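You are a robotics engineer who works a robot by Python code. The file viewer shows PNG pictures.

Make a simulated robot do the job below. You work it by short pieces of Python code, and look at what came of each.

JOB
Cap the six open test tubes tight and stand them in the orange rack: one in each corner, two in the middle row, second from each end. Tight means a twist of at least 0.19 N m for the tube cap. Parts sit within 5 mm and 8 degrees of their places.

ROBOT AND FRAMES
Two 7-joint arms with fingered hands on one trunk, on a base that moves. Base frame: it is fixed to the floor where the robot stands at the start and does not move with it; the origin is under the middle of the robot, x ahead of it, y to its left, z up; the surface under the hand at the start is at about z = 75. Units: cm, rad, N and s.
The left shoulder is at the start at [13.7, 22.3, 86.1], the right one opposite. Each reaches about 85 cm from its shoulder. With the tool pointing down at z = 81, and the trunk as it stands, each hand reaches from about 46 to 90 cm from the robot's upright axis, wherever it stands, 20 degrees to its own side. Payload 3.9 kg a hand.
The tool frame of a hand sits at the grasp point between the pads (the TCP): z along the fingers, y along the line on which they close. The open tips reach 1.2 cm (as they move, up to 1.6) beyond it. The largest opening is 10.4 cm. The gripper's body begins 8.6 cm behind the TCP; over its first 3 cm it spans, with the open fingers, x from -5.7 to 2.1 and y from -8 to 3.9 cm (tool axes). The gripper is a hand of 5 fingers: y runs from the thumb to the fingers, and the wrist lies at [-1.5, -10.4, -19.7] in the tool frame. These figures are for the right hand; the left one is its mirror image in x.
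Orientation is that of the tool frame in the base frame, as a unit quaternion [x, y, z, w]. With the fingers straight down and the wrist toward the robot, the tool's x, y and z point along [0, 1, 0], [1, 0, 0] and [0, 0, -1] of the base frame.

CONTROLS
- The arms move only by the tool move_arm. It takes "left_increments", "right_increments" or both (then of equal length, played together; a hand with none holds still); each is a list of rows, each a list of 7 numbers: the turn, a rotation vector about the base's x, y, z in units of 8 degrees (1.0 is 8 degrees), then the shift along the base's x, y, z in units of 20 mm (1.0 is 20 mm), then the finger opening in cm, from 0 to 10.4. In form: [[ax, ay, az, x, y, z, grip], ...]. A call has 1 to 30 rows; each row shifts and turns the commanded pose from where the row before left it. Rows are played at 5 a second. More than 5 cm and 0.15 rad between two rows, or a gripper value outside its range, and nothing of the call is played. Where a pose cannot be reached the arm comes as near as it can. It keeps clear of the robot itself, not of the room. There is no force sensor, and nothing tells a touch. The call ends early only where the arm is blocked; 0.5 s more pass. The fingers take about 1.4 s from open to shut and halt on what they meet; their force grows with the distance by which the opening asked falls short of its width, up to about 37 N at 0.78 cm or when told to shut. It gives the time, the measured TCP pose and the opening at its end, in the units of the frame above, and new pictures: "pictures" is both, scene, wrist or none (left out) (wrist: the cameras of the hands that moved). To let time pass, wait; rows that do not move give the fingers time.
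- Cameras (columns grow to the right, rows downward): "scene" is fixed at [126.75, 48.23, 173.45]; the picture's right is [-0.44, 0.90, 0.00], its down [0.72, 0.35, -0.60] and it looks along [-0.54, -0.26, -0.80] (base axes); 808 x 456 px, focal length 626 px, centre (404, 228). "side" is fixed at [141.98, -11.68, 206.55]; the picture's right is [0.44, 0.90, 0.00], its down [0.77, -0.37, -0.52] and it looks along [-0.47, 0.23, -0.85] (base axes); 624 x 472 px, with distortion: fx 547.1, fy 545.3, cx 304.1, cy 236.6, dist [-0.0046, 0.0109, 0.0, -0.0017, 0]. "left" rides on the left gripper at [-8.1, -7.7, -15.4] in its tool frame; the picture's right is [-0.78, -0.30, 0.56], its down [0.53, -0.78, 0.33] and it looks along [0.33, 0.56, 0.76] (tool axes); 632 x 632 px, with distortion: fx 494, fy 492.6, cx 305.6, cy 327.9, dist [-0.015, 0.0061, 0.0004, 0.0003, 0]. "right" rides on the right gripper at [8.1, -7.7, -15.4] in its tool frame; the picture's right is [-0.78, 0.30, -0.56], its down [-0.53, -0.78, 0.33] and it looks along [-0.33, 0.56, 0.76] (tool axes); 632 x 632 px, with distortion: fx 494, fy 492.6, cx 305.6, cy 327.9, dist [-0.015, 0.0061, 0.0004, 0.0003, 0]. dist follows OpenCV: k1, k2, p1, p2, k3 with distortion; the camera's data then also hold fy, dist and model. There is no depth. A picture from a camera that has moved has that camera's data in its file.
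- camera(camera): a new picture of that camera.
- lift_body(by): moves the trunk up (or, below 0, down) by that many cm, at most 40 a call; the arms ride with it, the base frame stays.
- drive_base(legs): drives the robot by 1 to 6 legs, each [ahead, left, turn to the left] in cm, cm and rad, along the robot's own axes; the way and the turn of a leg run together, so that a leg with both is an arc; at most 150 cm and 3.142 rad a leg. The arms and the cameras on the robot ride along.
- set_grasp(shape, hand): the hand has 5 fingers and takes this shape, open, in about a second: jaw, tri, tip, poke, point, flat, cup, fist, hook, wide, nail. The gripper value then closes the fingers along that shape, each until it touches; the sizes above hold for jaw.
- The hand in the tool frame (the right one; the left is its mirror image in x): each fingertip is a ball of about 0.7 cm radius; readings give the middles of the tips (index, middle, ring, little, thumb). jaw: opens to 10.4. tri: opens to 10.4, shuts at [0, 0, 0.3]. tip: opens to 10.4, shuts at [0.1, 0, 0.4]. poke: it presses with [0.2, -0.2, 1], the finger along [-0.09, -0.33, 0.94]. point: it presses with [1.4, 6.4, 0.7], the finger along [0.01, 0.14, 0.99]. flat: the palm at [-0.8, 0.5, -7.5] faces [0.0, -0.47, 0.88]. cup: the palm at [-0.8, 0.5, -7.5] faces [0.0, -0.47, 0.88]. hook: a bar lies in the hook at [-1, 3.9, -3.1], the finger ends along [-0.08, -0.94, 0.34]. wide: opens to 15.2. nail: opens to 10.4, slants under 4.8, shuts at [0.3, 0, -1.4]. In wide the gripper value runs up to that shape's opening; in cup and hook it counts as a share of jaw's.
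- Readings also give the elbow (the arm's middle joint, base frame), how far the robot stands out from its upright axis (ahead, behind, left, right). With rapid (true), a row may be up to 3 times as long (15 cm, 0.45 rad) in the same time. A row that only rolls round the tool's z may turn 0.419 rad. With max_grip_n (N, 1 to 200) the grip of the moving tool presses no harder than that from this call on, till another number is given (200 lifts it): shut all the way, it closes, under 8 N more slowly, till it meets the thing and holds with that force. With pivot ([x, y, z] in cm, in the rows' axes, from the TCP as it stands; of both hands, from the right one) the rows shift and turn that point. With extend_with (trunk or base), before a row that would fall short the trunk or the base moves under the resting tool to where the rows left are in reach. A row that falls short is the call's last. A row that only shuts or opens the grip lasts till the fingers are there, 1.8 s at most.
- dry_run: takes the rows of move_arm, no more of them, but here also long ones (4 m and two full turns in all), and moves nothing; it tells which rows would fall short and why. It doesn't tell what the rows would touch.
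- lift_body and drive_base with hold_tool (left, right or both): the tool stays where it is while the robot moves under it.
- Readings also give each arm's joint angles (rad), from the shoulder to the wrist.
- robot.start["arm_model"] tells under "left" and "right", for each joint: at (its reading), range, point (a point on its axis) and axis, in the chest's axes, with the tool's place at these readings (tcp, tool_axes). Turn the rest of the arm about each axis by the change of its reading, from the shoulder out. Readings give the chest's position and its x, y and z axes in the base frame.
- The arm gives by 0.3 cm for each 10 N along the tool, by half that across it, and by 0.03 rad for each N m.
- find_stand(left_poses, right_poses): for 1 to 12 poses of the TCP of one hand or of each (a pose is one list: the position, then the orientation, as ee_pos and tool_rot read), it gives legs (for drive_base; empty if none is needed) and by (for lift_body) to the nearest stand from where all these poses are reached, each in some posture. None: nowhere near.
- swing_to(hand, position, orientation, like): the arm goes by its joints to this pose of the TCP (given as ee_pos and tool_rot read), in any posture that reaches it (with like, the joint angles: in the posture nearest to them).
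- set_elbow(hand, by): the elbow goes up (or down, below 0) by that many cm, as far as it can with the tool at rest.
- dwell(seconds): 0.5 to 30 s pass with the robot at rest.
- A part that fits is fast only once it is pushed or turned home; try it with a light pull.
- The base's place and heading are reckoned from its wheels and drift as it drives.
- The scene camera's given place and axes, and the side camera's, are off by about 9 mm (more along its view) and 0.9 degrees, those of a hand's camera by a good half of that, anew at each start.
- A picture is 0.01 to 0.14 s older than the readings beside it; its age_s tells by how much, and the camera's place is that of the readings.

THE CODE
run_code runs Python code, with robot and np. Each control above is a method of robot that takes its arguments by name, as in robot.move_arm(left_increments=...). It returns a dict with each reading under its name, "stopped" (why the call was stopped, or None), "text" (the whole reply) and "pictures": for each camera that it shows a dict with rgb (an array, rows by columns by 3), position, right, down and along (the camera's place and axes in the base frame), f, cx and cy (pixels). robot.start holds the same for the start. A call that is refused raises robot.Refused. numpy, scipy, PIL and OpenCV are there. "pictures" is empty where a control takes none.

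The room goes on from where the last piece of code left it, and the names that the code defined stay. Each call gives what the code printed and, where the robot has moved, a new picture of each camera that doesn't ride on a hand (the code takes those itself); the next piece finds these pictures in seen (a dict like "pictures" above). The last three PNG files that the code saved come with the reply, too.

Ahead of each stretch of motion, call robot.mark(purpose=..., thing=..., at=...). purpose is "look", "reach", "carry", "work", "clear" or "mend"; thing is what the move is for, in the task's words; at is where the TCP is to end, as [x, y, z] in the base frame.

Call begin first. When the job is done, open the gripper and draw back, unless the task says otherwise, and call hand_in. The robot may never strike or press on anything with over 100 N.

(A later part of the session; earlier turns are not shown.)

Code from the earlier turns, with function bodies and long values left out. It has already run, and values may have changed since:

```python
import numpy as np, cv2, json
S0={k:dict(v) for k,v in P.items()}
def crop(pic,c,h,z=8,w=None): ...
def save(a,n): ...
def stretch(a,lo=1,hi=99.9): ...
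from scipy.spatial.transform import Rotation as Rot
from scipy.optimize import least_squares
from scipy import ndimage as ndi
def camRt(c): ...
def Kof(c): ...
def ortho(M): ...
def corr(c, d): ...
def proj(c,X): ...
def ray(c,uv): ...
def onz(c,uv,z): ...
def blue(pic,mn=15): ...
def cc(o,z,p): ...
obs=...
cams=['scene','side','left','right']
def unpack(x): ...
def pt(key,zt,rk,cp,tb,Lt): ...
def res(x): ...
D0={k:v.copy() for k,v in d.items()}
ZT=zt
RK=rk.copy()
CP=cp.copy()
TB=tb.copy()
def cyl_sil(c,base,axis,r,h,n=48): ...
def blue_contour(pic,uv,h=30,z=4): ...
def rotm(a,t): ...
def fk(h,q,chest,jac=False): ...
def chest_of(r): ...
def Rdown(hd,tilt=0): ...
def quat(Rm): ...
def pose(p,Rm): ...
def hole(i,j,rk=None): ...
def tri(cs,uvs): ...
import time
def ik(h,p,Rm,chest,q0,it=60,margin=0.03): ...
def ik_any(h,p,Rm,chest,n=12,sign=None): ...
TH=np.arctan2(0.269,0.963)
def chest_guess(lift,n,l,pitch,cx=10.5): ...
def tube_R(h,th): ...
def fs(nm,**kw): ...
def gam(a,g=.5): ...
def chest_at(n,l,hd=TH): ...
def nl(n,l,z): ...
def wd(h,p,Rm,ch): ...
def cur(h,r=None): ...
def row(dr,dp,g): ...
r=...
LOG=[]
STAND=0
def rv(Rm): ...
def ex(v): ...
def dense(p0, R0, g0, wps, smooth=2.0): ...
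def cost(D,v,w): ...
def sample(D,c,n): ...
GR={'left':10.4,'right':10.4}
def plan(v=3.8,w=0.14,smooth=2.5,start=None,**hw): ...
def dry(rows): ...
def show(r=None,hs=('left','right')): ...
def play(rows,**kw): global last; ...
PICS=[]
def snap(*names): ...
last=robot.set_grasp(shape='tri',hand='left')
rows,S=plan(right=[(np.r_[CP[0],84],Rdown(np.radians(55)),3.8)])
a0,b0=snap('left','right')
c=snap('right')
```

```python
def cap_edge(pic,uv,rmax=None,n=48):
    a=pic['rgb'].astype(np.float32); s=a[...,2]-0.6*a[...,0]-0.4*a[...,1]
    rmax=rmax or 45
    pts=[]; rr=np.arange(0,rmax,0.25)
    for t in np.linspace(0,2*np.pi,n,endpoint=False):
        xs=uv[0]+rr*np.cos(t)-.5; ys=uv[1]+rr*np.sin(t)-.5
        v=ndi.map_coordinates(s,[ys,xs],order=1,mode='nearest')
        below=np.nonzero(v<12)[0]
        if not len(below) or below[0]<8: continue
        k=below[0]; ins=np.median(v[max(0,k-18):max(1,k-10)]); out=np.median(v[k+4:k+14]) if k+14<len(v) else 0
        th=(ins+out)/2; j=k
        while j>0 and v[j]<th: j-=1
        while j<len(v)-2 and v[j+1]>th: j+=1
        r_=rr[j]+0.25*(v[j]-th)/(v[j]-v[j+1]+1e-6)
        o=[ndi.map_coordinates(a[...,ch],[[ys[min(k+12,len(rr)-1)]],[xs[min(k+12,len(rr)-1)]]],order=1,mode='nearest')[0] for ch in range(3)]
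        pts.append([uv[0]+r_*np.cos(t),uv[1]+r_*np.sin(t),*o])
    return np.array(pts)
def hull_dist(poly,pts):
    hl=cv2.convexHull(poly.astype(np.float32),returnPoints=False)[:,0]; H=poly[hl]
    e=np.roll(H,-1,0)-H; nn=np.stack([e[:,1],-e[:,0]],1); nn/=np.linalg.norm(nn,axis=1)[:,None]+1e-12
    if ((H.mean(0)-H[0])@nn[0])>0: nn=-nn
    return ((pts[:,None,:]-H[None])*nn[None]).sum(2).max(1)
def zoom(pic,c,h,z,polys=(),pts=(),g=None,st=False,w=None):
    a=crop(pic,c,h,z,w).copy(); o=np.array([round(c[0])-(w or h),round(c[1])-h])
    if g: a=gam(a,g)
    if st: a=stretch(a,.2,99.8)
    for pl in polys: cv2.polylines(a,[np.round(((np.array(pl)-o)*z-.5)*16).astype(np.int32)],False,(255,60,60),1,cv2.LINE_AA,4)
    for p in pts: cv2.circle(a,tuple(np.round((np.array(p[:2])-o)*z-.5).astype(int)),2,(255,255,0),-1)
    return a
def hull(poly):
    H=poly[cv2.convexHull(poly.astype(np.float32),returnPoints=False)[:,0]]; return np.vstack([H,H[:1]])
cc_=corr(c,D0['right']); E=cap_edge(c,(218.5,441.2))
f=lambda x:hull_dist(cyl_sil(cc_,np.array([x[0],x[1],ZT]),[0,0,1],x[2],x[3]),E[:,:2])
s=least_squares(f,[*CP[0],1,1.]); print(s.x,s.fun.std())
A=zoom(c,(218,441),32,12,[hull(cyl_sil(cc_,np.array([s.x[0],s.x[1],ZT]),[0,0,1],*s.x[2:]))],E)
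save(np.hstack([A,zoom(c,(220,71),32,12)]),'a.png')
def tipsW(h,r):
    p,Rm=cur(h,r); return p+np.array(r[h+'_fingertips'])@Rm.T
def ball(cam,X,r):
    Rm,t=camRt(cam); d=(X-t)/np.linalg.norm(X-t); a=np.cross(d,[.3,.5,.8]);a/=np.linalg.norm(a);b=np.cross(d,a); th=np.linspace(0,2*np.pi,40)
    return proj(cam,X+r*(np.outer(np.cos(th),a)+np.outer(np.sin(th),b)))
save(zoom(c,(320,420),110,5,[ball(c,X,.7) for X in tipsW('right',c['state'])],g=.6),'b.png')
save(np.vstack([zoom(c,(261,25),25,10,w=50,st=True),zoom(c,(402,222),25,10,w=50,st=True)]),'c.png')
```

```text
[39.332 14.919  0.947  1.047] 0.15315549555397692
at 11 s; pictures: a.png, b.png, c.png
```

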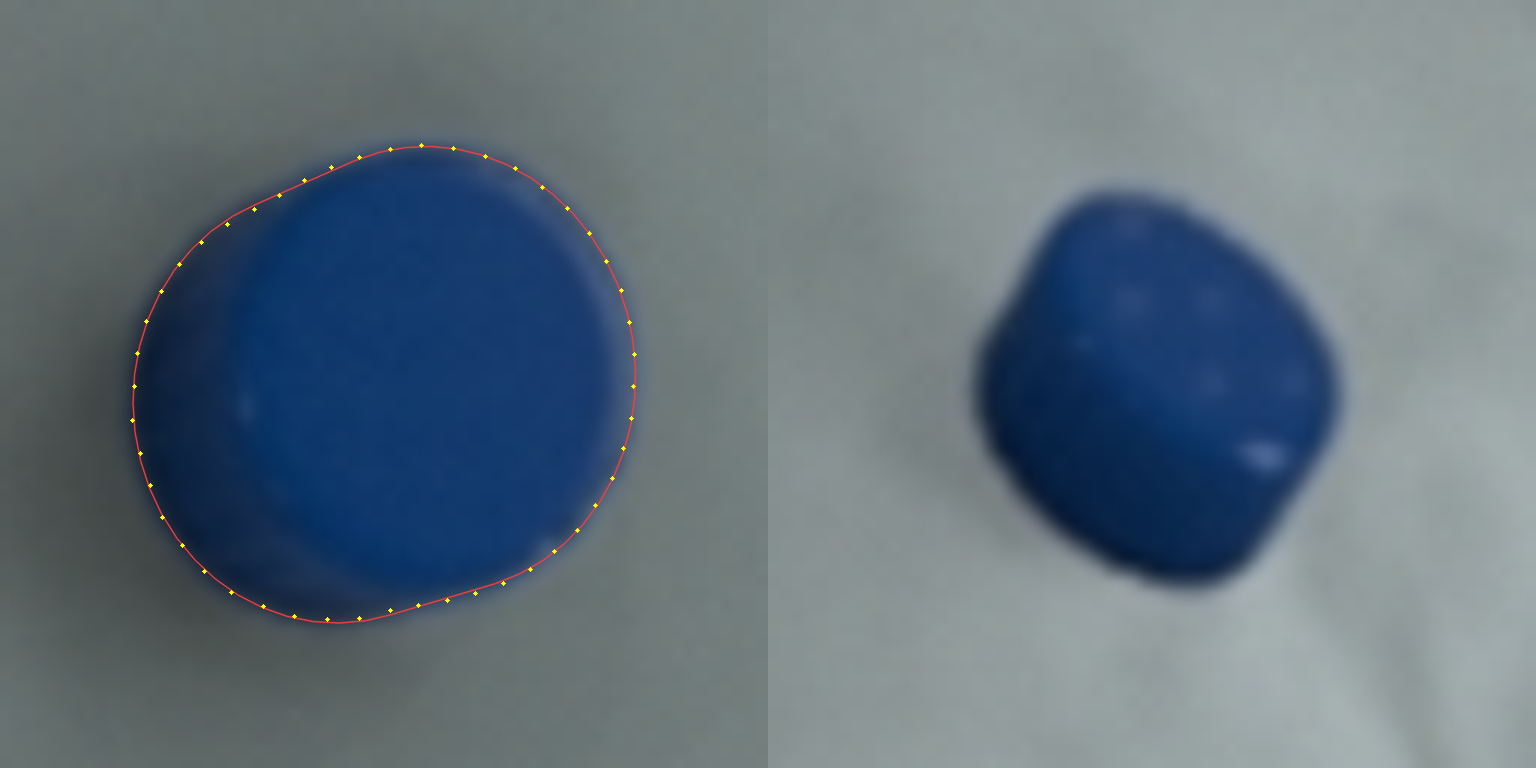

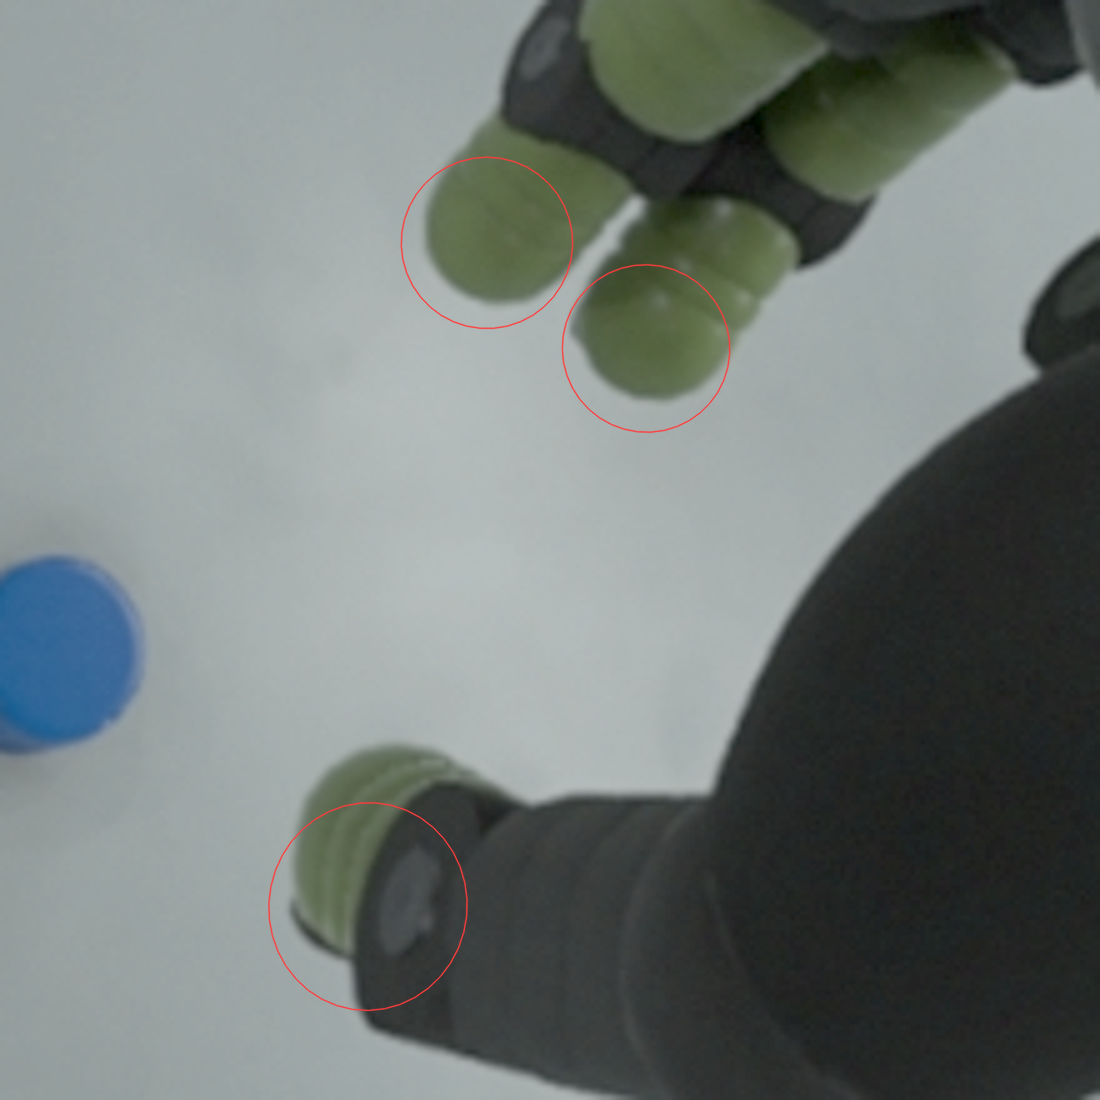

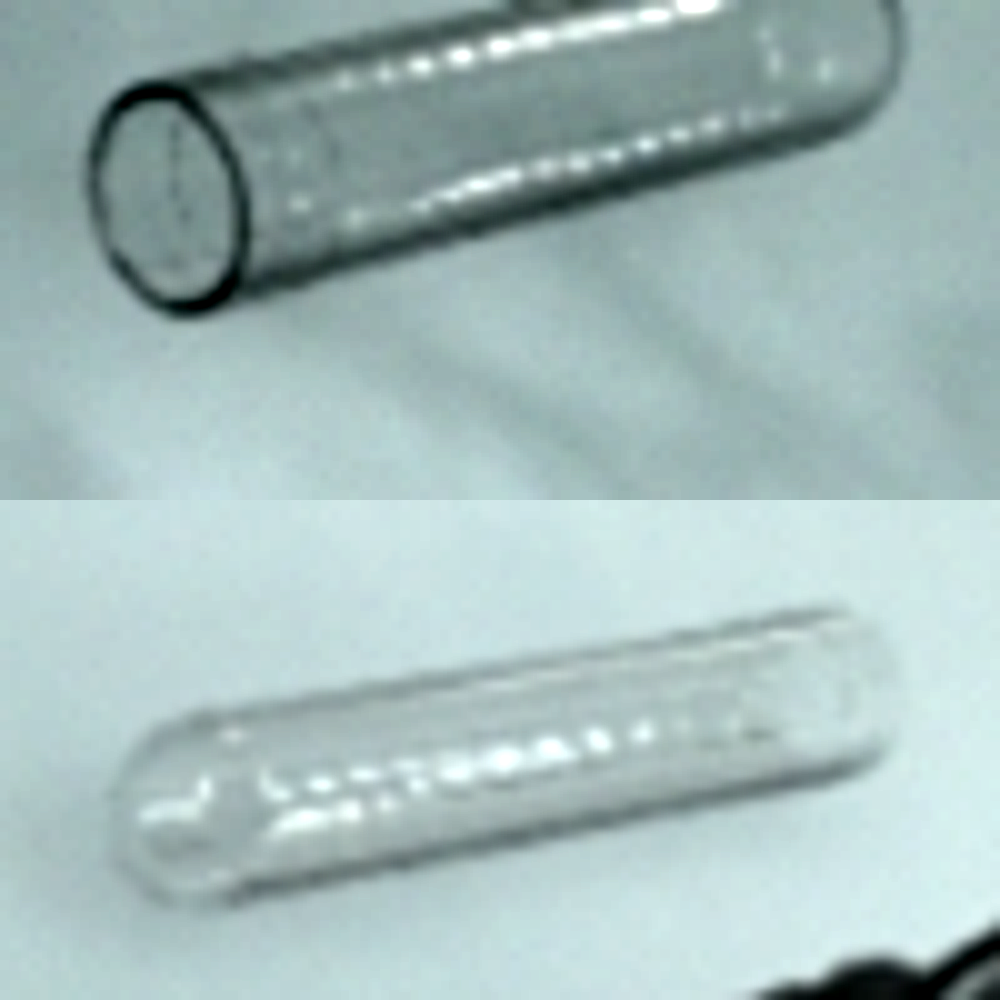

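```python
PR={}; OB=[]
def par(n,v,s,m=None):
    v=np.array(v,float).ravel(); PR[n]=dict(v=v.copy(),m=v.copy() if m is None else np.array(m,float).ravel(),s=np.ones(len(v))*np.array(s,float))
for k in cams:
    f=1 if k in('scene','side') else .55
    par('cam_'+k,D0[k],np.r_[[0.009*f]*3,np.array([.5,.5,.9])*f if f==1 else [.3,.3,.4]],np.zeros(6))
par('zt',[ZT],1.0,[75]); par('rack',RK,[5,5,1,1,1,1,1]); par('capdim',[.95,1.08],.2); par('tubedim',[.78,9.95],[.1,.3])
for i in range(6): par(f'C{i}',CP[i],5); par(f'T{i}',TB[i],[5,5,1])
par('st0',[0,0,0],1e-4)
def V(n): return PR[n]['v']
def to_world(c,s):
    Rz=rotm([0,0,1],s[2]); o=dict(c); P0=np.array([60,20,0.])
    for k in('right','down','along'): o[k]=Rz@c[k]
    o['position']=Rz@(c['position']-P0)+P0+[s[0],s[1],0]; return o
def w2o(X,stand=None):
    s=V(f'st{STAND if stand is None else stand}'); P0=np.array([60,20,0.]); return rotm([0,0,1],-s[2])@(np.array(X)-P0-[s[0],s[1],0])+P0
def camdeps(c):
    if c['name'] in('scene','side'): return ['cam_'+c['name']]
    n=f"pic{c['id']}"
    if n not in PR: par(n,np.zeros(6),[.0015]*3+[.06]*3)
    return ['cam_'+c['name'],n,f"st{c['stand']}"]
def camO(c,noise=False):
    d=V('cam_'+c['name']).copy(); n=f"pic{c['id']}"
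    if noise and n in PR: d=d+V(n)
    return corr(c,d)
def camW(c):
    if c['name'] in('scene','side'): return camO(c)
    return to_world(camO(c,True),V(f"st{c['stand']}"))
def keypt(key):
    zt=V('zt')[0]
    if key[0] in 'HB': return pt(key,zt,V(key[3] if len(key)>3 else 'rack'),None,None,None)
    if key[0]=='C': return np.r_[V(f'C{key[1]}'),zt+V('capdim')[1]/2]
    t=V(f'T{key[1]}'); r_,L_=V('tubedim'); dd=np.array([np.cos(t[2]),np.sin(t[2])])
    return np.r_[t[:2]+dd*L_/2*(1 if key[0]=='M' else -1),zt+r_+.03]
def keydeps(key): return ['zt']+([key[3] if len(key)>3 else 'rack'] if key[0] in 'HB' else [f'C{key[1]}','capdim'] if key[0]=='C' else [f'T{key[1]}','tubedim'])
def ob_pt(c,key,uv,s):
    uv=np.array(uv,float); OB.append(dict(n=(c['id'],key),d=camdeps(c)+keydeps(key),s=s,f=lambda:(proj(camW(c),keypt(key))[0]-uv)))
def ob_cap(c,i,uv=None,s=0.8):
    if uv is None: uv=proj(camW(c),keypt(('C',i)))[0]
    b=min(blue(c),key=lambda b:np.hypot(b[0]-uv[0],b[1]-uv[1]))
    if np.hypot(b[0]-uv[0],b[1]-uv[1])>25: print('cap',i,'not found'); return
    E=cap_edge(c,b[:2],n=24); E=E[E[:,2:].mean(1)>60][:,:2]
    OB.append(dict(n=(c['id'],('cap',i)),d=camdeps(c)+keydeps(('C',i)),s=s,f=lambda:hull_dist(cyl_sil(camW(c),np.r_[V(f'C{i}'),V('zt')],[0,0,1],*V('capdim')),E)))
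def solve(it=4,verbose=True):
    global COV,IDX
    names=list(PR); IDX={}; n=0
    for k in names: IDX[k]=slice(n,n+len(PR[k]['v'])); n+=len(PR[k]['v'])
    for _ in range(it):
        H=np.zeros((n,n)); g=np.zeros(n)
        for k in names:
            p=PR[k]; ii=np.arange(n)[IDX[k]]; H[ii,ii]+=1/p['s']**2; g[ii]+=(p['v']-p['m'])/p['s']**2
        for o in OB:
            r0=o['f']()/o['s']; o['r']=r0; cols=[];J=[]
            for k in o['d']:
                v=PR[k]['v']
                for j in range(len(v)):
                    e=1e-4; v[j]+=e; J.append((o['f']()/o['s']-r0)/e); v[j]-=e; cols.append(IDX[k].start+j)
            J=np.array(J).T; w=1/np.sqrt(1+(r0/2)**2)
            H[np.ix_(cols,cols)]+=J.T@(J*w[:,None]); g[cols]+=J.T@(r0*w)
        dx=-np.linalg.solve(H,g)
        for k in names: PR[k]['v']+=dx[IDX[k]]
    COV=np.linalg.inv(H)
    if verbose:
        for o in OB:
            r0=o['f']()/o['s']
            if np.abs(r0).max()>2.5: print('  big',o['n'],np.round(np.abs(r0).max()*o['s'],1))
def rep(*ns):
    for k in ns: print(k,V(k),'+-',np.sqrt(np.diag(COV))[IDX[k]])
for k,key,uv,s_ in obs:
    if key[0]=='C' and k in('left','right'): ob_cap(S0[k],key[1],uv)
    else: ob_pt(S0[k],key,uv,s_)
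for i in (0,1,3): ob_cap(c,i)
ob_pt(c,('M',3),cc((211,0),10,(169,200)),.5)
for p_,l_ in((a0,(1,3)),(b0,(2,4))):
    for i in l_: ob_cap(p_,i)
t0=time.time(); solve(); print(time.time()-t0)
rep('zt','capdim','tubedim','C0','rack',*['cam_'+k for k in cams])
save(zoom(c,(572,245),75,6,pts=[proj(camW(c),keypt((t,i,j)))[0] for t in 'HB' for i in range(6) for j in range(3)],g=.7),'a.png')
save(zoom(c,(320,420),110,5,[ball(camO(c),X,.7) for X in tipsW('right',c['state'])],g=.6),'b.png')
```

```text
2.1825973987579346
zt [75.229] +- [0.289]
capdim [0.957 1.007] +- [0.008 0.027]
tubedim [0.779 9.953] +- [0.049 0.066]
C0 [39.345 14.808] +- [0.157 0.151]
rack [83.501 26.33   0.218  3.419  3.393  4.634  0.403] +- [0.231 0.196 0.003 0.012 0.017 0.08  0.08 ]
cam_scene [-0.007 -0.001 -0.011 -0.417 -0.165 -0.521] +- [0.003 0.002 0.002 0.299 0.329 0.421]
cam_side [ 0.002 -0.008 -0.     0.46   0.267  0.23 ] +- [0.003 0.002 0.003 0.372 0.379 0.508]
cam_left [-0.001  0.     0.003  0.282  0.26   0.171] +- [0.003 0.003 0.002 0.209 0.197 0.226]
cam_right [ 0.001  0.002 -0.002 -0.063  0.026 -0.769] +- [0.003 0.002 0.003 0.192 0.173 0.222]
at 11 s; pictures: a.png, b.png
```

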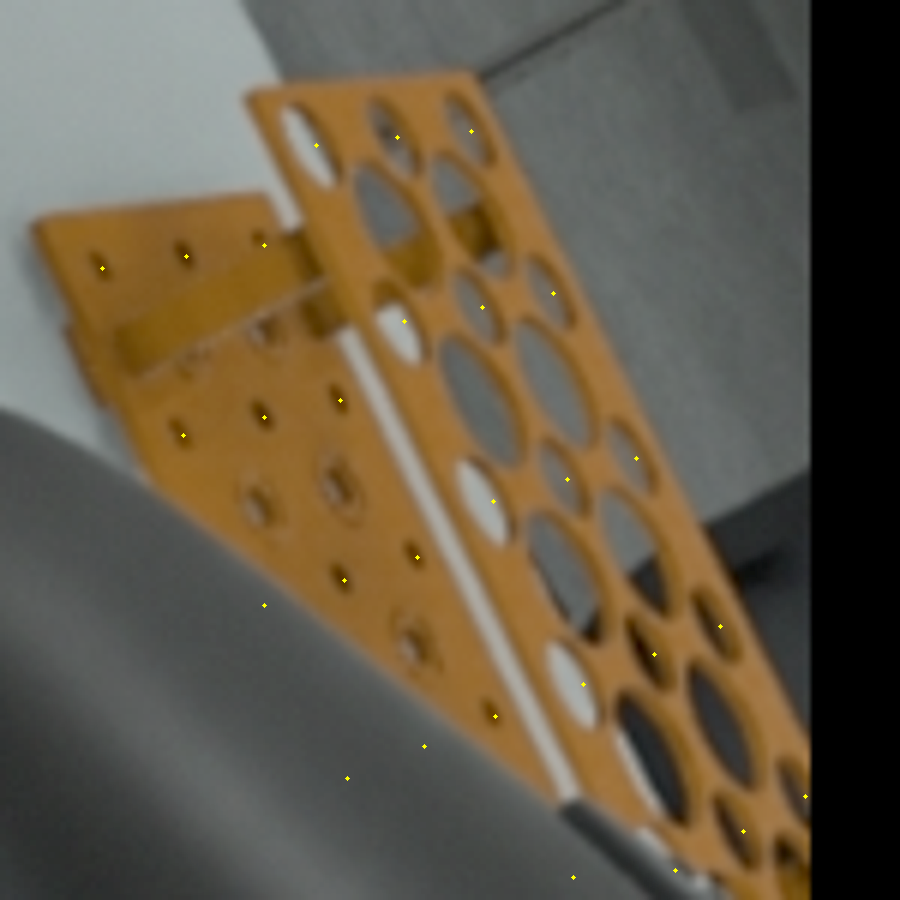

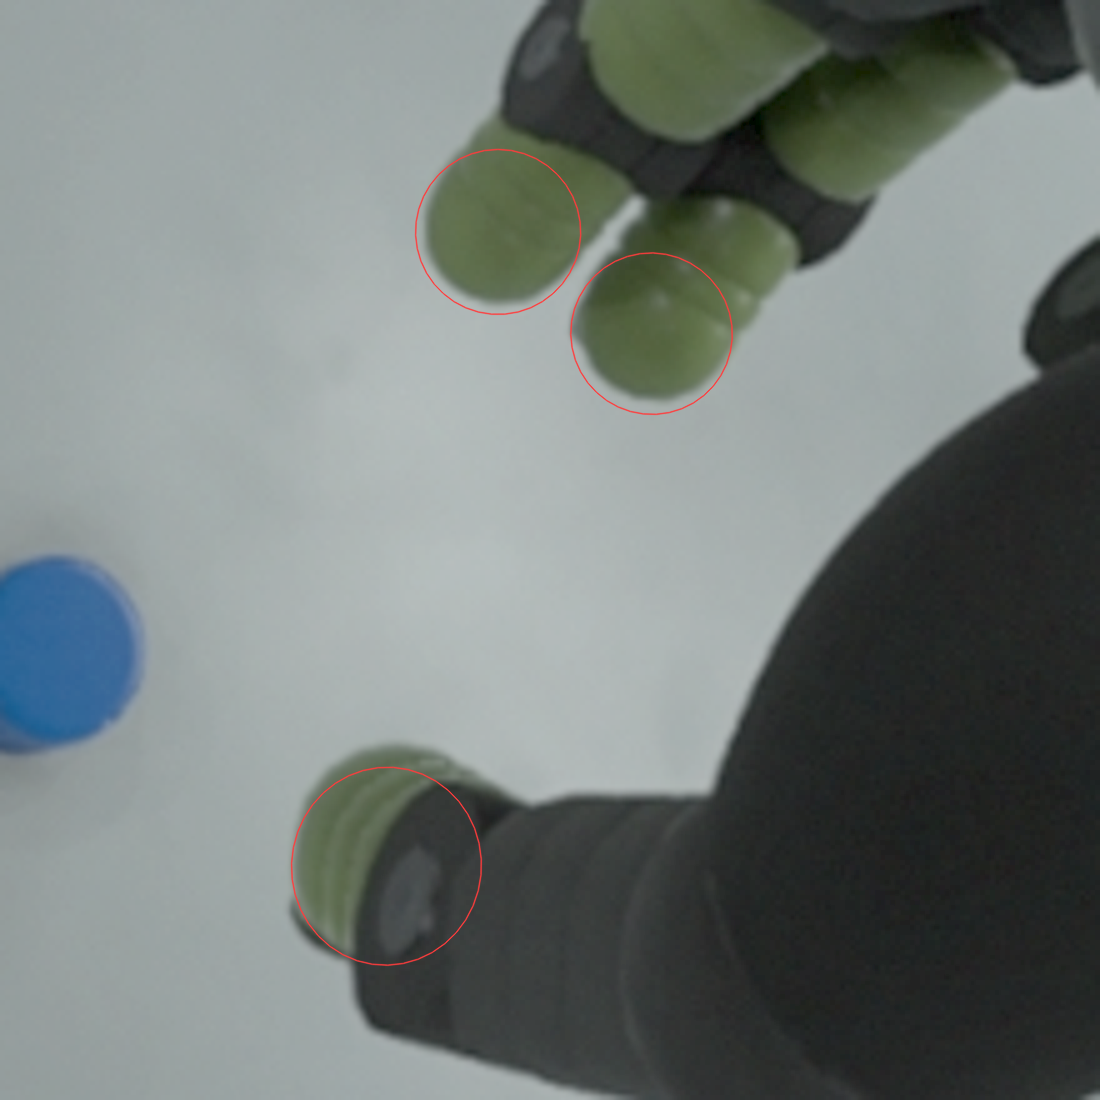

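```python
def ob_tip(c,h,i,uv,s=1.3):
    X=tipsW(h,c['state'])[i]; uv=np.array(uv,float)
    OB.append(dict(n=(c['id'],('tip',h,i)),d=['cam_'+c['name']],s=s,f=lambda:proj(camO(c),X)[0]-uv))
ob_tip(c,'right',0,cc((210,310),5,(498,229))); ob_tip(c,'right',1,cc((210,310),5,(654,326)))
for (t,i,j),p in {('H',5,0):(313,145),('H',5,1):(394,138),('H',5,2):(469,131),('H',4,0):(401,324),('H',4,1):(479,307),('H',4,2):(551,292),('H',3,0):(486,502),('H',3,2):(632,457),('H',2,0):(574,683),('H',2,2):(716,625),('B',5,0):(100,266),('B',5,1):(184,254),('B',4,0):(180,432),('B',4,2):(338,398)}.items():
    ob_pt(c,(t,i,j),cc((497,170),6,p),.6)
solve(2); rep('zt','C0','cam_right')
Rg=Rdown(np.radians(55))
rows,S=plan(v=2.5,right=[(np.r_[V('C0'),78.0],Rg,3.3)])
play(rows); show(hs=('right',))
c=snap('right'); ob_cap(c,0)
for i in (1,3):
    u=proj(camW(c),keypt(('C',i)))[0]; print(u)
    if 15<u[0]<615 and 15<u[1]<615: ob_cap(c,i)
solve(2); rep('zt','C0','cam_right','capdim')
save(c['rgb'],'a.png')
save(zoom(c,(320,420),110,5,[ball(camO(c),X,.62) for X in tipsW('right',c['state'])],g=.6),'b.png')
```

```text
zt [75.174] +- [0.209]
C0 [39.332 14.746] +- [0.136 0.074]
cam_right [ 0.003  0.001 -0.001 -0.093  0.01  -0.825] +- [0.003 0.002 0.002 0.06  0.071 0.19 ]
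t 11.6 stopped None chest [-2.33, 0.32, 120.94]
right [39.25 14.82 77.83] x [-0.819  0.574  0.001] z [-0.003 -0.001 -1.   ] hd 55.0 w 3.24 
   q [1.117, 0.101, -1.754, 1.503, -2.482, 0.808, -2.374] elb [30.57, -23.54, 106.01] 
   tips [[0.84, 2.23, 0.45], [-0.86, 2.35, 0.39], [-2.58, -0.67, -5.63], [-3.73, -0.8, -6.3], [-0.07, -2.37, 0.3]]
[269.34    6.444]
[429.147  72.238]
zt [75.193] +- [0.186]
C0 [39.279 14.728] +- [0.129 0.063]
cam_right [ 0.004  0.001 -0.001 -0.087  0.008 -0.823] +- [0.002 0.002 0.002 0.059 0.068 0.186]
capdim [0.959 1.022] +- [0.007 0.022]
at 12 s; pictures: scene, side, a.png, b.png
```

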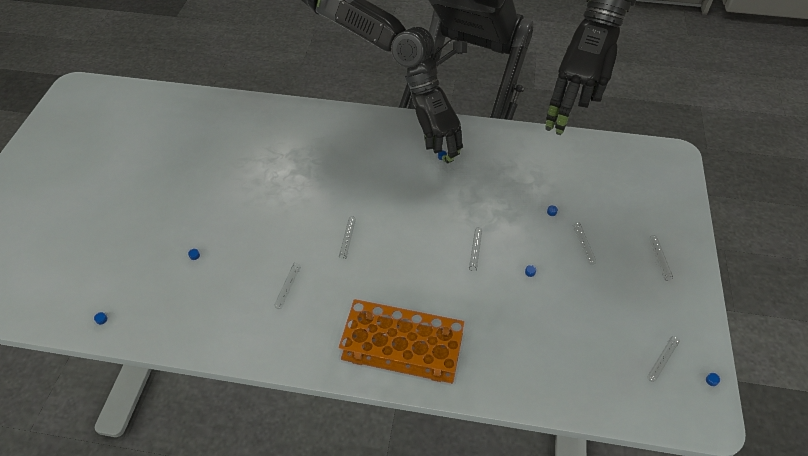

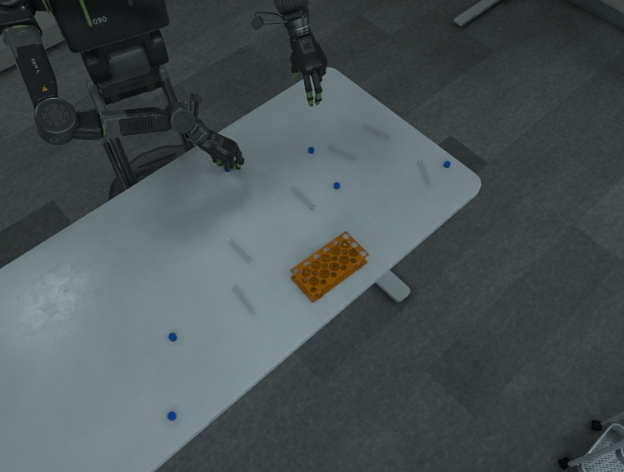

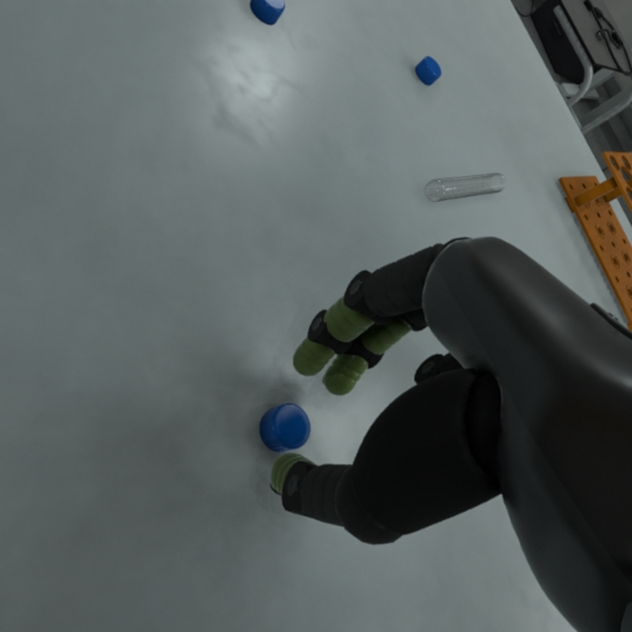

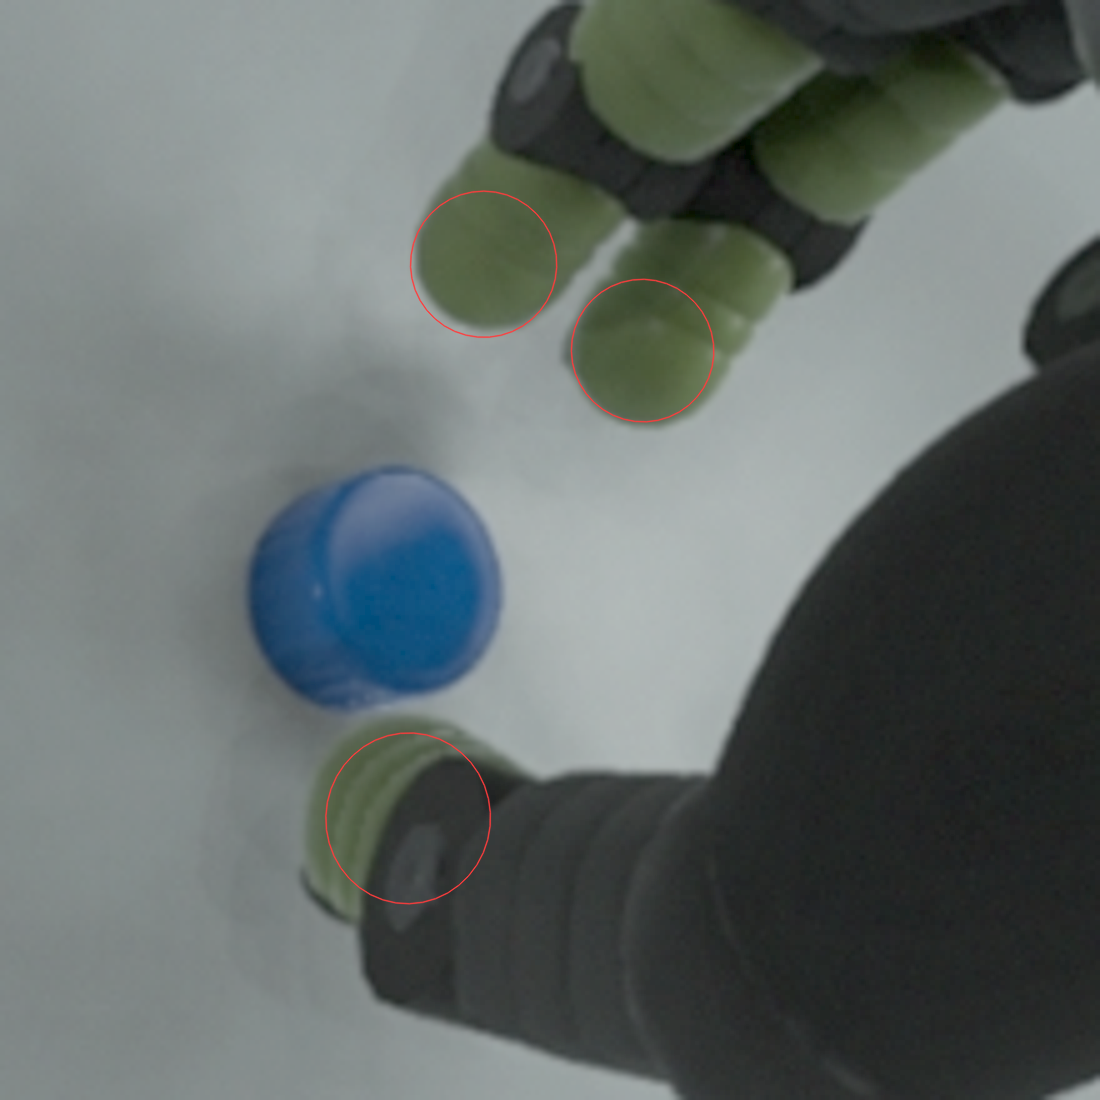

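```python
ob_tip(c,'right',0,cc((210,310),5,(486,258))); ob_tip(c,'right',1,cc((210,310),5,(643,354)))
for r_ in LOG+[robot.start]:
    for h in('left','right'):
        print(h,fk(h,r_[h+'_joint angles'],chest_of(r_))[0]-r_[h+'_ee_pos'],end='  ')
    print()
tg=np.r_[V('C0'),76.2]-0.15*Rg[:,1]
rows,S=plan(v=1.0,right=[(tg,Rg,3.3)])
play(rows); show(hs=('right',)); c1=snap('right')
play({'right':[row([0,0,0],[0,0,0],0)]},max_grip_n=15); show(hs=('right',)); c2=snap('right')
save(np.hstack([zoom(q,(320,420),90,4,[ball(camO(q),X,.62) for X in tipsW('right',q['state'])[[0,1,4]]],g=.6) for q in(c1,c2)]),'b.png')
```

```text
left [-0.226 -0.049  0.28 ]  right [-0.254  0.078  0.022]  
left [-0.222 -0.07   0.278]  right [-0.255  0.13   0.082]  
left [-0.309 -0.159  0.362]  right [-0.337 -0.027  0.225]  
t 12.4 stopped None chest [-2.34, 0.32, 120.94]
right [39.09 14.67 76.16] x [-0.819  0.574  0.   ] z [ 0.  0. -1.] hd 55.0 w 3.24 
   q [1.093, 0.099, -1.768, 1.473, -2.505, 0.777, -2.374] elb [29.8, -23.7, 105.05] 
   tips [[0.84, 2.23, 0.45], [-0.86, 2.35, 0.39], [-2.58, -0.67, -5.63], [-3.73, -0.8, -6.3], [-0.07, -2.37, 0.3]]
t 13.2 stopped None chest [-2.35, 0.32, 120.94]
right [39.05 14.65 76.19] x [-0.819  0.574  0.   ] z [ 0.  0. -1.] hd 55.0 w 1.57 
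   q [1.093, 0.101, -1.766, 1.477, -2.506, 0.778, -2.372] elb [30.32, -23.6, 104.69] 
   tips [[0.88, 1.3, 0.5], [-0.88, 1.56, 0.42], [-2.58, -0.67, -5.63], [-3.73, -0.8, -6.3], [0.1, -1.73, 0.31]]
at 13 s; pictures: scene, side, b.png
```

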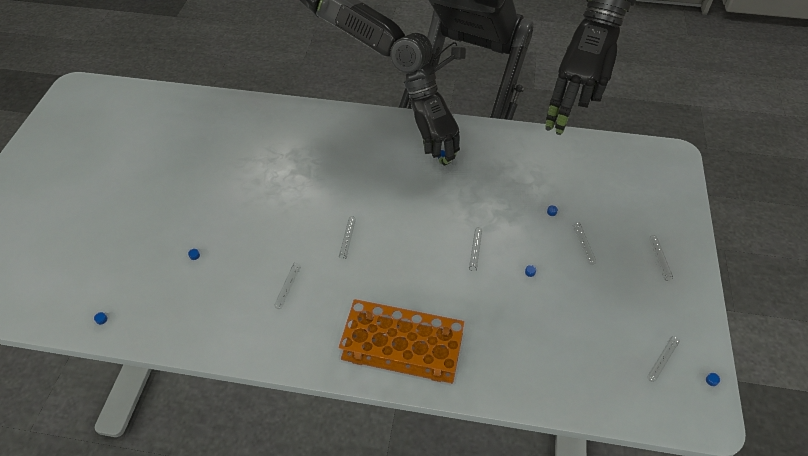

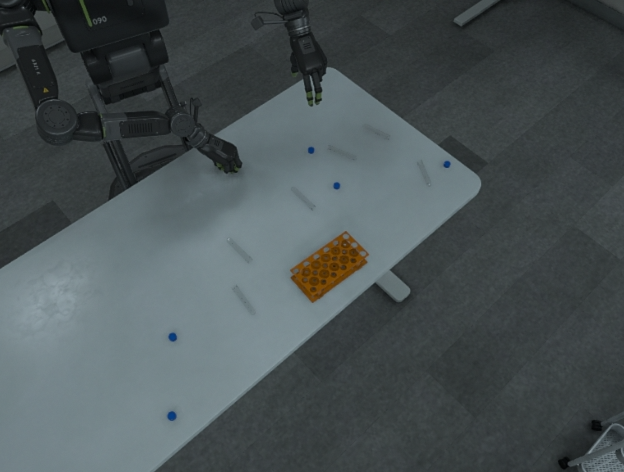

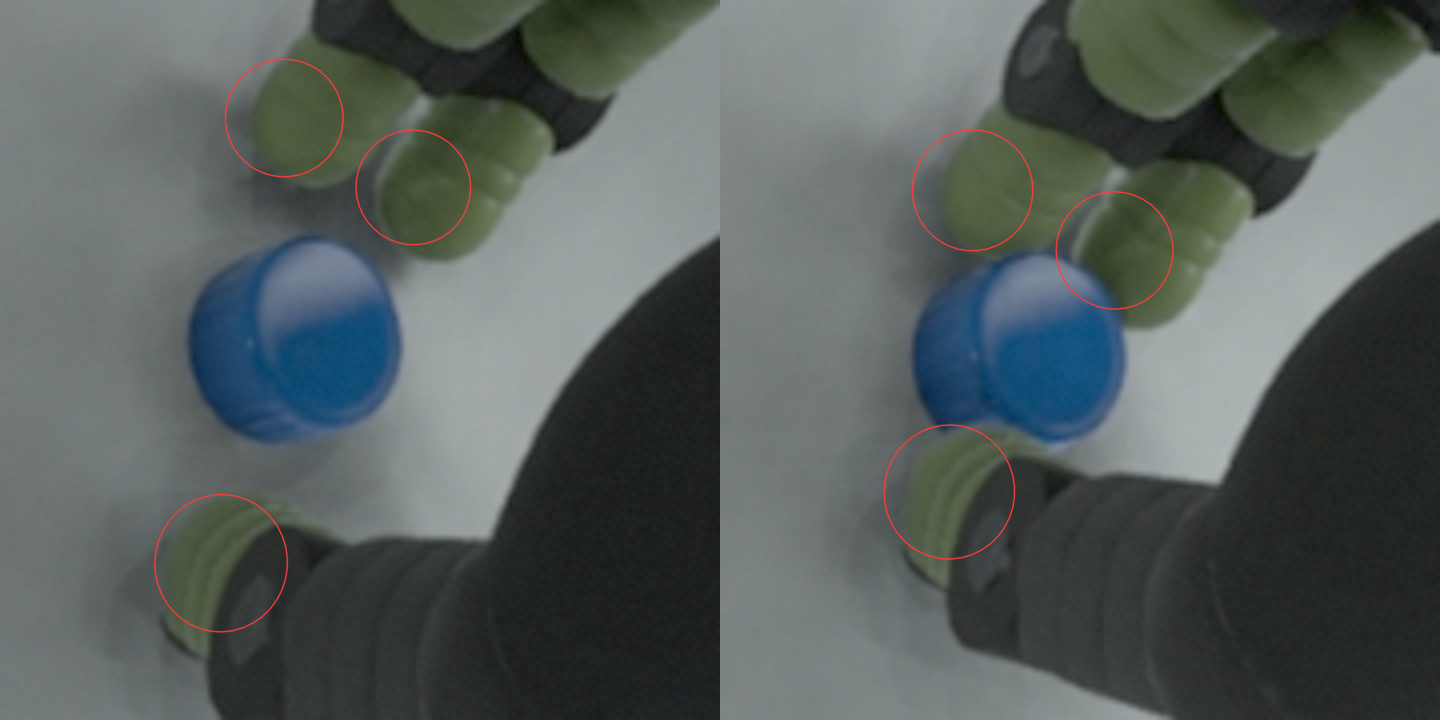

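```python
for q in PICS:
    if q['name'] in('left','right'):
        h=q['name']; p,Rm=cur(h,q['state']); Rc,t=camRt(q)
        pf,Rf,_=fk(h,q['state'][h+'_joint angles'],chest_of(q['state']))
        print(q['id'],h,Rm.T@(t-p),(Rc@Rm)[2],(Rc@Rm)[0],'| fk',Rf.T@(t-pf), 'fk-ee',pf-p,rv(Rf@Rm.T),q['age_s'])
r=robot.camera(camera='right'); print(r.keys(), r['pictures']['right']['position'],c2['position'])
print(robot.dry_run(right_increments=[row([0,0,0],[0,0,0],0)])['text']); print(tipsW('right',last))
```

```text
2 left [ -8.104  -7.814 -15.495] [0.336 0.557 0.76 ] [-0.776 -0.294  0.558] | fk [ -7.906  -7.422 -15.194] fk-ee [-0.309 -0.159  0.362] [ 0.002 -0.005  0.   ] 0.046
3 right [  8.218  -7.782 -15.361] [-0.333  0.557  0.761] [-0.776  0.296 -0.557] | fk [  8.262  -7.364 -15.167] fk-ee [-0.337 -0.027  0.225] [ 0.    -0.004  0.002] 0.038
4 left [ -8.124  -7.784 -15.475] [0.335 0.556 0.761] [-0.777 -0.294  0.557] | fk [ -8.019  -7.49  -15.255] fk-ee [-0.202 -0.073  0.282] [ 0.002 -0.006  0.   ] 0.036
5 right [  8.118  -7.742 -15.371] [-0.334  0.557  0.761] [-0.776  0.296 -0.557] | fk [  8.225  -7.519 -15.246] fk-ee [-0.184 -0.108  0.145] [ 0.    -0.003 -0.001] 0.027
6 right [  8.273  -7.605 -15.3  ] [-0.335  0.554  0.762] [-0.776  0.296 -0.556] | fk [  7.991  -7.495 -15.307] fk-ee [-0.254  0.078  0.022] [ 0.    -0.003  0.   ] 0.043
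7 right [  8.371  -7.759 -15.38 ] [-0.335  0.558  0.759] [-0.774  0.297 -0.559] | fk [  8.048  -7.649 -15.354] fk-ee [-0.255  0.13   0.082] [ 0.001 -0.005  0.001] 0.031
8 right [  8.028  -7.677 -15.41 ] [-0.334  0.555  0.762] [-0.777  0.296 -0.556] | fk [  7.856  -7.605 -15.213] fk-ee [-0.131  0.082  0.238] [ 0.001 -0.004  0.002] 0.034
9 right [  8.03   -7.691 -15.39 ] [-0.334  0.556  0.761] [-0.777  0.296 -0.556] | fk [  7.869  -7.626 -15.117] fk-ee [-0.124  0.107  0.313] [ 0.004 -0.003  0.001] 0.02
dict_keys(['stopped', 'text', 'taken', 'pictures']) [28.06 12.96 91.58] [28.06 12.96 91.58]
every row is in reach
right fingertips at the last pose, as now bent (base frame): [[39.2, 16.3, 75.7], [40.7, 15.4, 75.8], [40.8, 12.6, 81.8], [41.7, 11.8, 82.4], [38.2, 13.2, 75.9]]
[[39.075 16.22  75.69 ]
 [40.666 15.422 75.77 ]
 [40.778 12.621 81.82 ]
 [41.645 11.854 82.49 ]
 [37.975 13.291 75.88 ]]
at 13 s; pictures: scene, side
```

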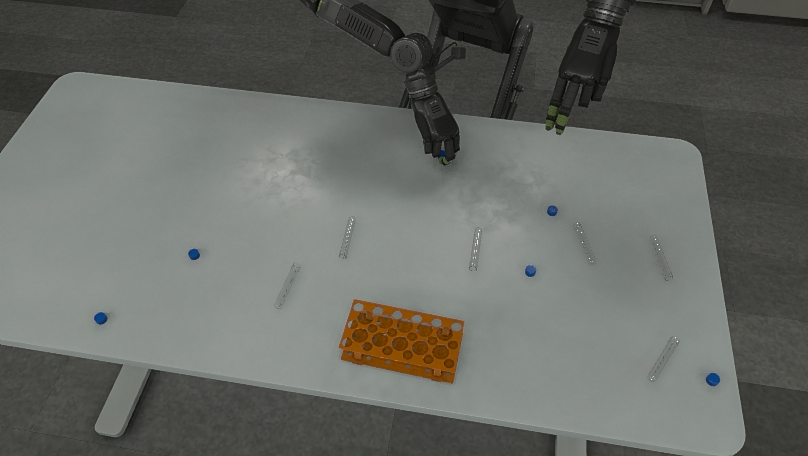

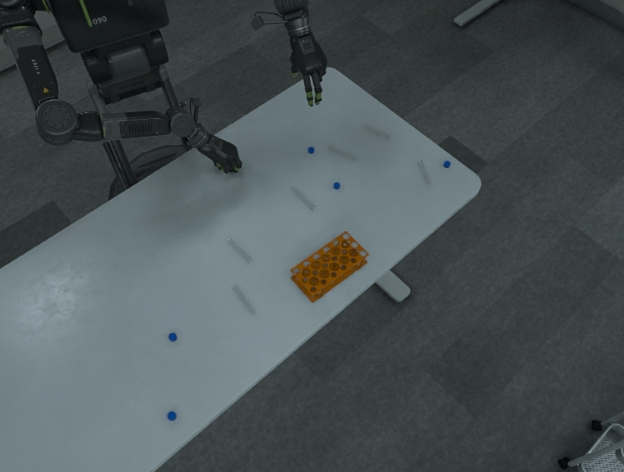

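```python
MT={}
Rs=[];ps=[]
for q in PICS:
    if q['name'] in('left','right'):
        h=q['name']; p,Rm=cur(h,q['state']); Rc,t=camRt(q); A=ortho(Rc)@Rm; b=Rm.T@(t-p)
        if h=='left': A=np.diag([-1,1,1])@A@np.diag([-1,1,1]); b=b*[-1,1,1]
        Rs.append(A);ps.append(b)
A=ortho(np.mean(Rs,0)); b=np.array([8.12,-7.72,-15.39]); print(A,np.mean(ps,0),np.std(ps,0),np.std([rv(x@A.T) for x in Rs],0))
MT['right']=(A,b); MT['left']=(np.diag([-1,1,1])@A@np.diag([-1,1,1]),b*[-1,1,1])
def mount(h,like):
    o={k:like[k] for k in('f','fy','cx','cy','dist')}; o['right'],o['down'],o['along']=MT[h][0]; o['position']=MT[h][1]; return o
def camT(h): return corr(mount(h,S0[h]),V('cam_'+h))
def fuse(q):
    h=q['name']
    if 'tool' in q or h not in MT: return
    p,Rm=cur(h,q['state']); Rc,t=camRt(q); R2=ortho(Rc).T@MT[h][0]; Rf=ex(rv(R2@Rm.T)/2)@Rm
    p2=t-Rf@MT[h][1]; q['p_cam']=p2; pf=(p+p2)/2; q['tool']=(pf,Rf)
    q['right'],q['down'],q['along']=MT[h][0]@Rf.T; q['position']=pf+Rf@MT[h][1]
for q in PICS: 
    fuse(q)
    if q['name']=='right': print(q['state']['right_ee_pos'],q['p_cam'])
_snap=snap
def snap(*n):
    o=_snap(*n)
    for q in (o if isinstance(o,list) else [o]): fuse(q)
    return o
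OB[:]=[o for o in OB if o['n'][1][0]!='tip']
def ob_tip(c,i,uv,s=1.3):
    h=c['name']; X=np.array(c['state'][h+'_fingertips'][i]); uv=np.array(uv,float)
    OB.append(dict(n=(c['id'],('tip',h,i)),d=['cam_'+h],s=s,f=lambda:proj(camT(h),X)[0]-uv))
ob_tip(PICS[6],0,cc((210,310),5,(498,229))); ob_tip(PICS[6],1,cc((210,310),5,(654,326)))
ob_tip(PICS[7],0,cc((210,310),5,(486,258))); ob_tip(PICS[7],1,cc((210,310),5,(643,354)))
ob_cap(c1,0); ob_cap(c1,3)
solve(3); rep('zt','C0','cam_right','capdim','pic6','pic7','pic8')
def axis_of(a,b): v=np.array([a,b,1.]); return v/np.linalg.norm(v)
def cap_pts(q,uv=None):
    h=q['name']; u=proj(camT(h),[0,0,.5])[0] if uv is None else uv
    b=min(blue(q),key=lambda b:np.hypot(b[0]-u[0],b[1]-u[1])); return cap_edge(q,b[:2],n=72)
E=cap_pts(c2); print(np.round(E[::4]))
save(zoom(c2,(305,420),45,10,pts=E,polys=[ball(camT('right'),np.array(X),.62) for X in c2['state']['right_fingertips']]),'a.png')
```

```text
[[-0.776  0.296 -0.557]
 [-0.535 -0.777  0.333]
 [-0.334  0.556  0.761]] [  8.158  -7.732 -15.398] [0.113 0.065 0.059] [0.001 0.001 0.001]
[58.94, -10.81, 99.91] [ 58.89 -10.7   99.88]
[58.91, -10.69, 99.89] [ 58.892 -10.688  99.87 ]
[39.42, 14.43, 84.23] [39.351 14.595 84.132]
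[39.25, 14.82, 77.83] [39.041 14.94  77.835]
[39.09, 14.67, 76.16] [39.179 14.648 76.171]
[39.05, 14.65, 76.19] [39.131 14.622 76.183]
zt [74.967] +- [0.172]
C0 [39.296 14.816] +- [0.123 0.054]
cam_right [ 0.004  0.001 -0.    -0.249 -0.103 -0.732] +- [0.002 0.002 0.002 0.052 0.059 0.181]
capdim [0.962 1.031] +- [0.006 0.019]
pic6 [ 0.001  0.001  0.    -0.039  0.025 -0.003] +- [0.001 0.001 0.001 0.042 0.044 0.047]
pic7 [ 0.    -0.    -0.001 -0.007 -0.006  0.026] +- [0.001 0.001 0.001 0.042 0.042 0.047]
pic8 [-0.001 -0.     0.001  0.052 -0.005 -0.019] +- [0.001 0.001 0.001 0.043 0.044 0.05 ]
[[331. 418. 117. 126. 126.]
 [331. 427. 112. 122. 122.]
 [327. 435.  94. 103. 103.]
 [319. 440.  71.  78.  78.]
 [310. 441.  40.  46.  38.]
 [303. 437.  47.  56.  42.]
 [295. 436.  38.  47.  33.]
 [284. 436.  41.  46.  45.]
 [279. 427.  45.  50.  48.]
 [278. 418.  53.  58.  58.]
 [281. 408.  57.  63.  61.]
 [286. 401.  33.  38.  37.]
 [295. 398.  24.  28.  26.]
 [302. 394.  29.  39.  21.]
 [311. 392.  40.  49.  32.]
 [319. 395.  37.  47.  33.]
 [326. 401.  19.  27.  13.]
 [330. 409.  35.  45.  26.]]
at 13 s; pictures: a.png
```

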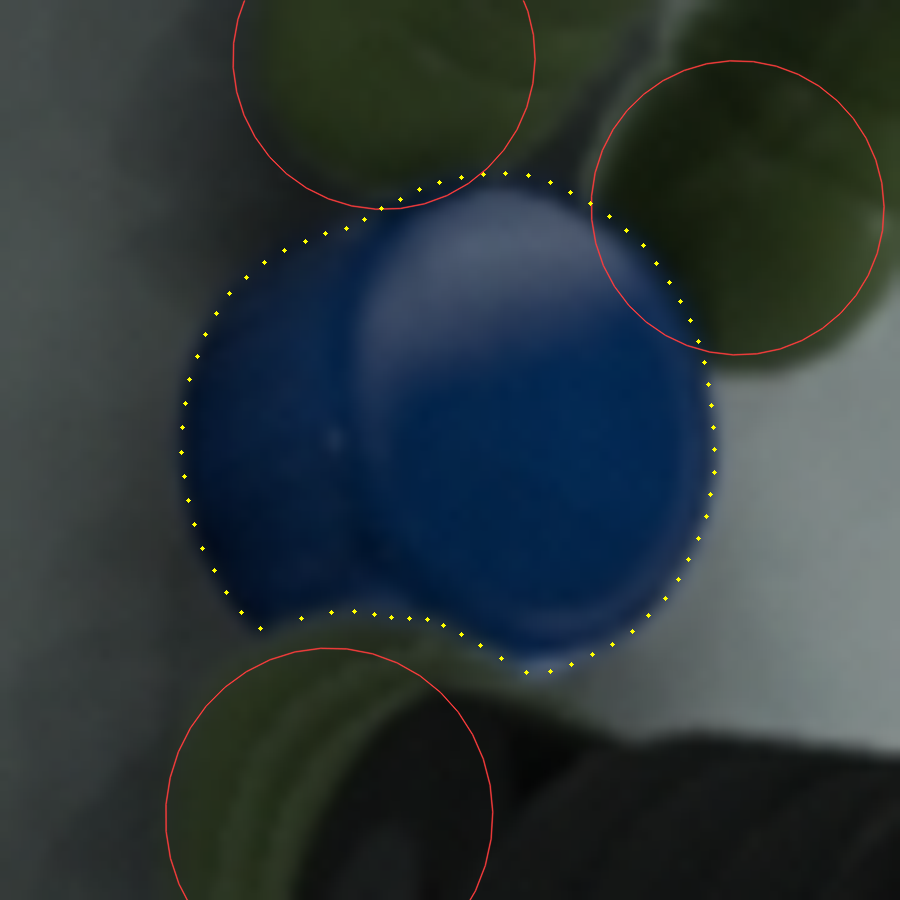

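```python
def fit_cap(q,free_tilt=False,z=None,x0=None,E=None,plot=False):
    # cap pose in the tool frame of its own hand: centre of the cap, axis ~ +z
    h=q['name']; cam=camT(h); E=cap_pts(q) if E is None else E; r_,h_=V('capdim')
    th=proj(cam,np.array(q['state'][h+'_fingertips'][4]))[0]
    E=E[np.linalg.norm(E[:,:2]-th,axis=1)>32][:,:2]
    def sil(x): a=axis_of(x[3],x[4]); return cyl_sil(cam,x[:3]-a*h_/2,a,r_,h_)
    def f(x): return np.r_[hull_dist(sil(x),E)/.4,x[3:]/(.15 if free_tilt else .001),(x[2]-(z if z is not None else .65))/(.02 if z is not None else .2)]
    s=least_squares(f,[0,0,.65,0,0],loss='soft_l1')
    return s.x,np.sqrt(np.diag(np.linalg.inv(s.jac.T@s.jac))),s.fun[:-3].std()*.4,hull(sil(s.x))
print(fit_cap(c2)[:3]); print(fit_cap(c2,True)[:3]); print(fit_cap(c2,True,z=76.19-75.0-.52)[:3])
def Rhold(h,az):
    # index side up, hand axis pointing along azimuth az
    ph=az+(-1 if h=='left' else 1)*np.radians(37); z=np.array([np.cos(ph),np.sin(ph),0]); x=np.array([0,0,-1. if h=='left' else 1.])
    return np.stack([x,np.cross(z,x),z],1)
def first_short(t):
    import re
    m=re.search(r'fall short: row (\d+)',t); return (int(m.group(1)),re.search(r'\(row \d+: ([^;]*)',t).group(1)) if m else None
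p,Rm=cur('right')
for W in [(32,0),(36,0),(40,0),(36,8),(36,-8),(42,-8)]:
    o=[]
    for sg in (1,-1):
        rows=[row([0,0,0],np.array([*W,91])-p,0)]+[row([0,0,sg*(.1 if sg>0 else .25)],[0,0,0],0) for k in range(29)]
        fsr=first_short(robot.dry_run(right_increments=rows)['text'])
        o.append(None if not fsr else (round(55+np.degrees((fsr[0]-2)*sg*(.1 if sg>0 else .25))),fsr[1]))
    print(W,o)
# left hand: tube 3 as it will lie relative to the robot at stand A, then the holding pose
def inrob(X,n,l,hd): return rotm([0,0,1],-hd)@(np.array(X)-nl(n,l,0))
for ti in (3,4):
  T=V(f'T{ti}'); pT=inrob(np.r_[T[:2],76.2],32,0,TH); RT=tube_R('left',T[2]-TH)
  for az in (-10,-30,-50,-70):
    rows,S=plan(left=[(pT+[0,0,8],RT,3),(pT,RT,3),(pT+[0,0,6],RT,3),(np.array([36,0,86]),Rhold('left',np.radians(az)),0)],smooth=0)
    print(ti,az,len(rows['left']),dry(rows)[:200])
```

```text
(array([-0.076,  0.085,  0.691, -0.   , -0.   ]), array([0.024, 0.026, 0.046, 0.001, 0.001]), np.float64(0.22961467343521808))
(array([-0.071,  0.079,  0.681, -0.009, -0.009]), array([0.025, 0.027, 0.049, 0.02 , 0.024]), np.float64(0.22231104303711816))
(array([-0.066,  0.074,  0.672, -0.005, -0.012]), array([0.01 , 0.011, 0.019, 0.02 , 0.025]), np.float64(0.22168352864218913))
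(32, 0) [(101, 'joint 3, 5 at its end (1 is at the shoulder)'), (-303, 'joint 5, 7 at its end (1 is at the shoulder)')]
(36, 0) [(89, 'joint 3, 5 at its end (1 is at the shoulder)'), (-317, 'joint 5, 7 at its end (1 is at the shoulder)')]
(40, 0) [(72, 'joint 7 at its end (1 is at the shoulder)'), (-317, 'joint 5, 7 at its end (1 is at the shoulder)')]
(36, 8) [(124, 'joint 3, 5 at its end (1 is at the shoulder)'), (-303, 'joint 5, 7 at its end (1 is at the shoulder)')]
(36, -8) [(78, 'joint 3, 7 at its end (1 is at the shoulder)'), (-317, 'joint 5, 7 at its end (1 is at the shoulder)')]
(42, -8) [(66, 'joint 7 at its end (1 is at the shoulder)'), (-317, 'joint 5, 7 at its end (1 is at the shoulder)')]
3 -10 32 left hand would fall short: row 15, 16 (row 15: the arm would meet the robot's body; short by 1.0 cm and 0.07 rad; the last pose is in reach with the trunk moved by 5.0 cm; with extend_with the robot 
3 -30 30 every row is in reach
3 -50 29 every row is in reach
3 -70 28 every row is in reach
4 -10 32 left hand would fall short: row 16 (row 16: joint 7 at its end (1 is at the shoulder); short by 3.7 cm and 0.14 rad; the last pose is in reach with the trunk moved by 5.0 cm; with extend_with the robo
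4 -30 33 every row is in reach
4 -50 35 every row is in reach
4 -70 37 every row is in reach
at 13 s; pictures: scene, side
```

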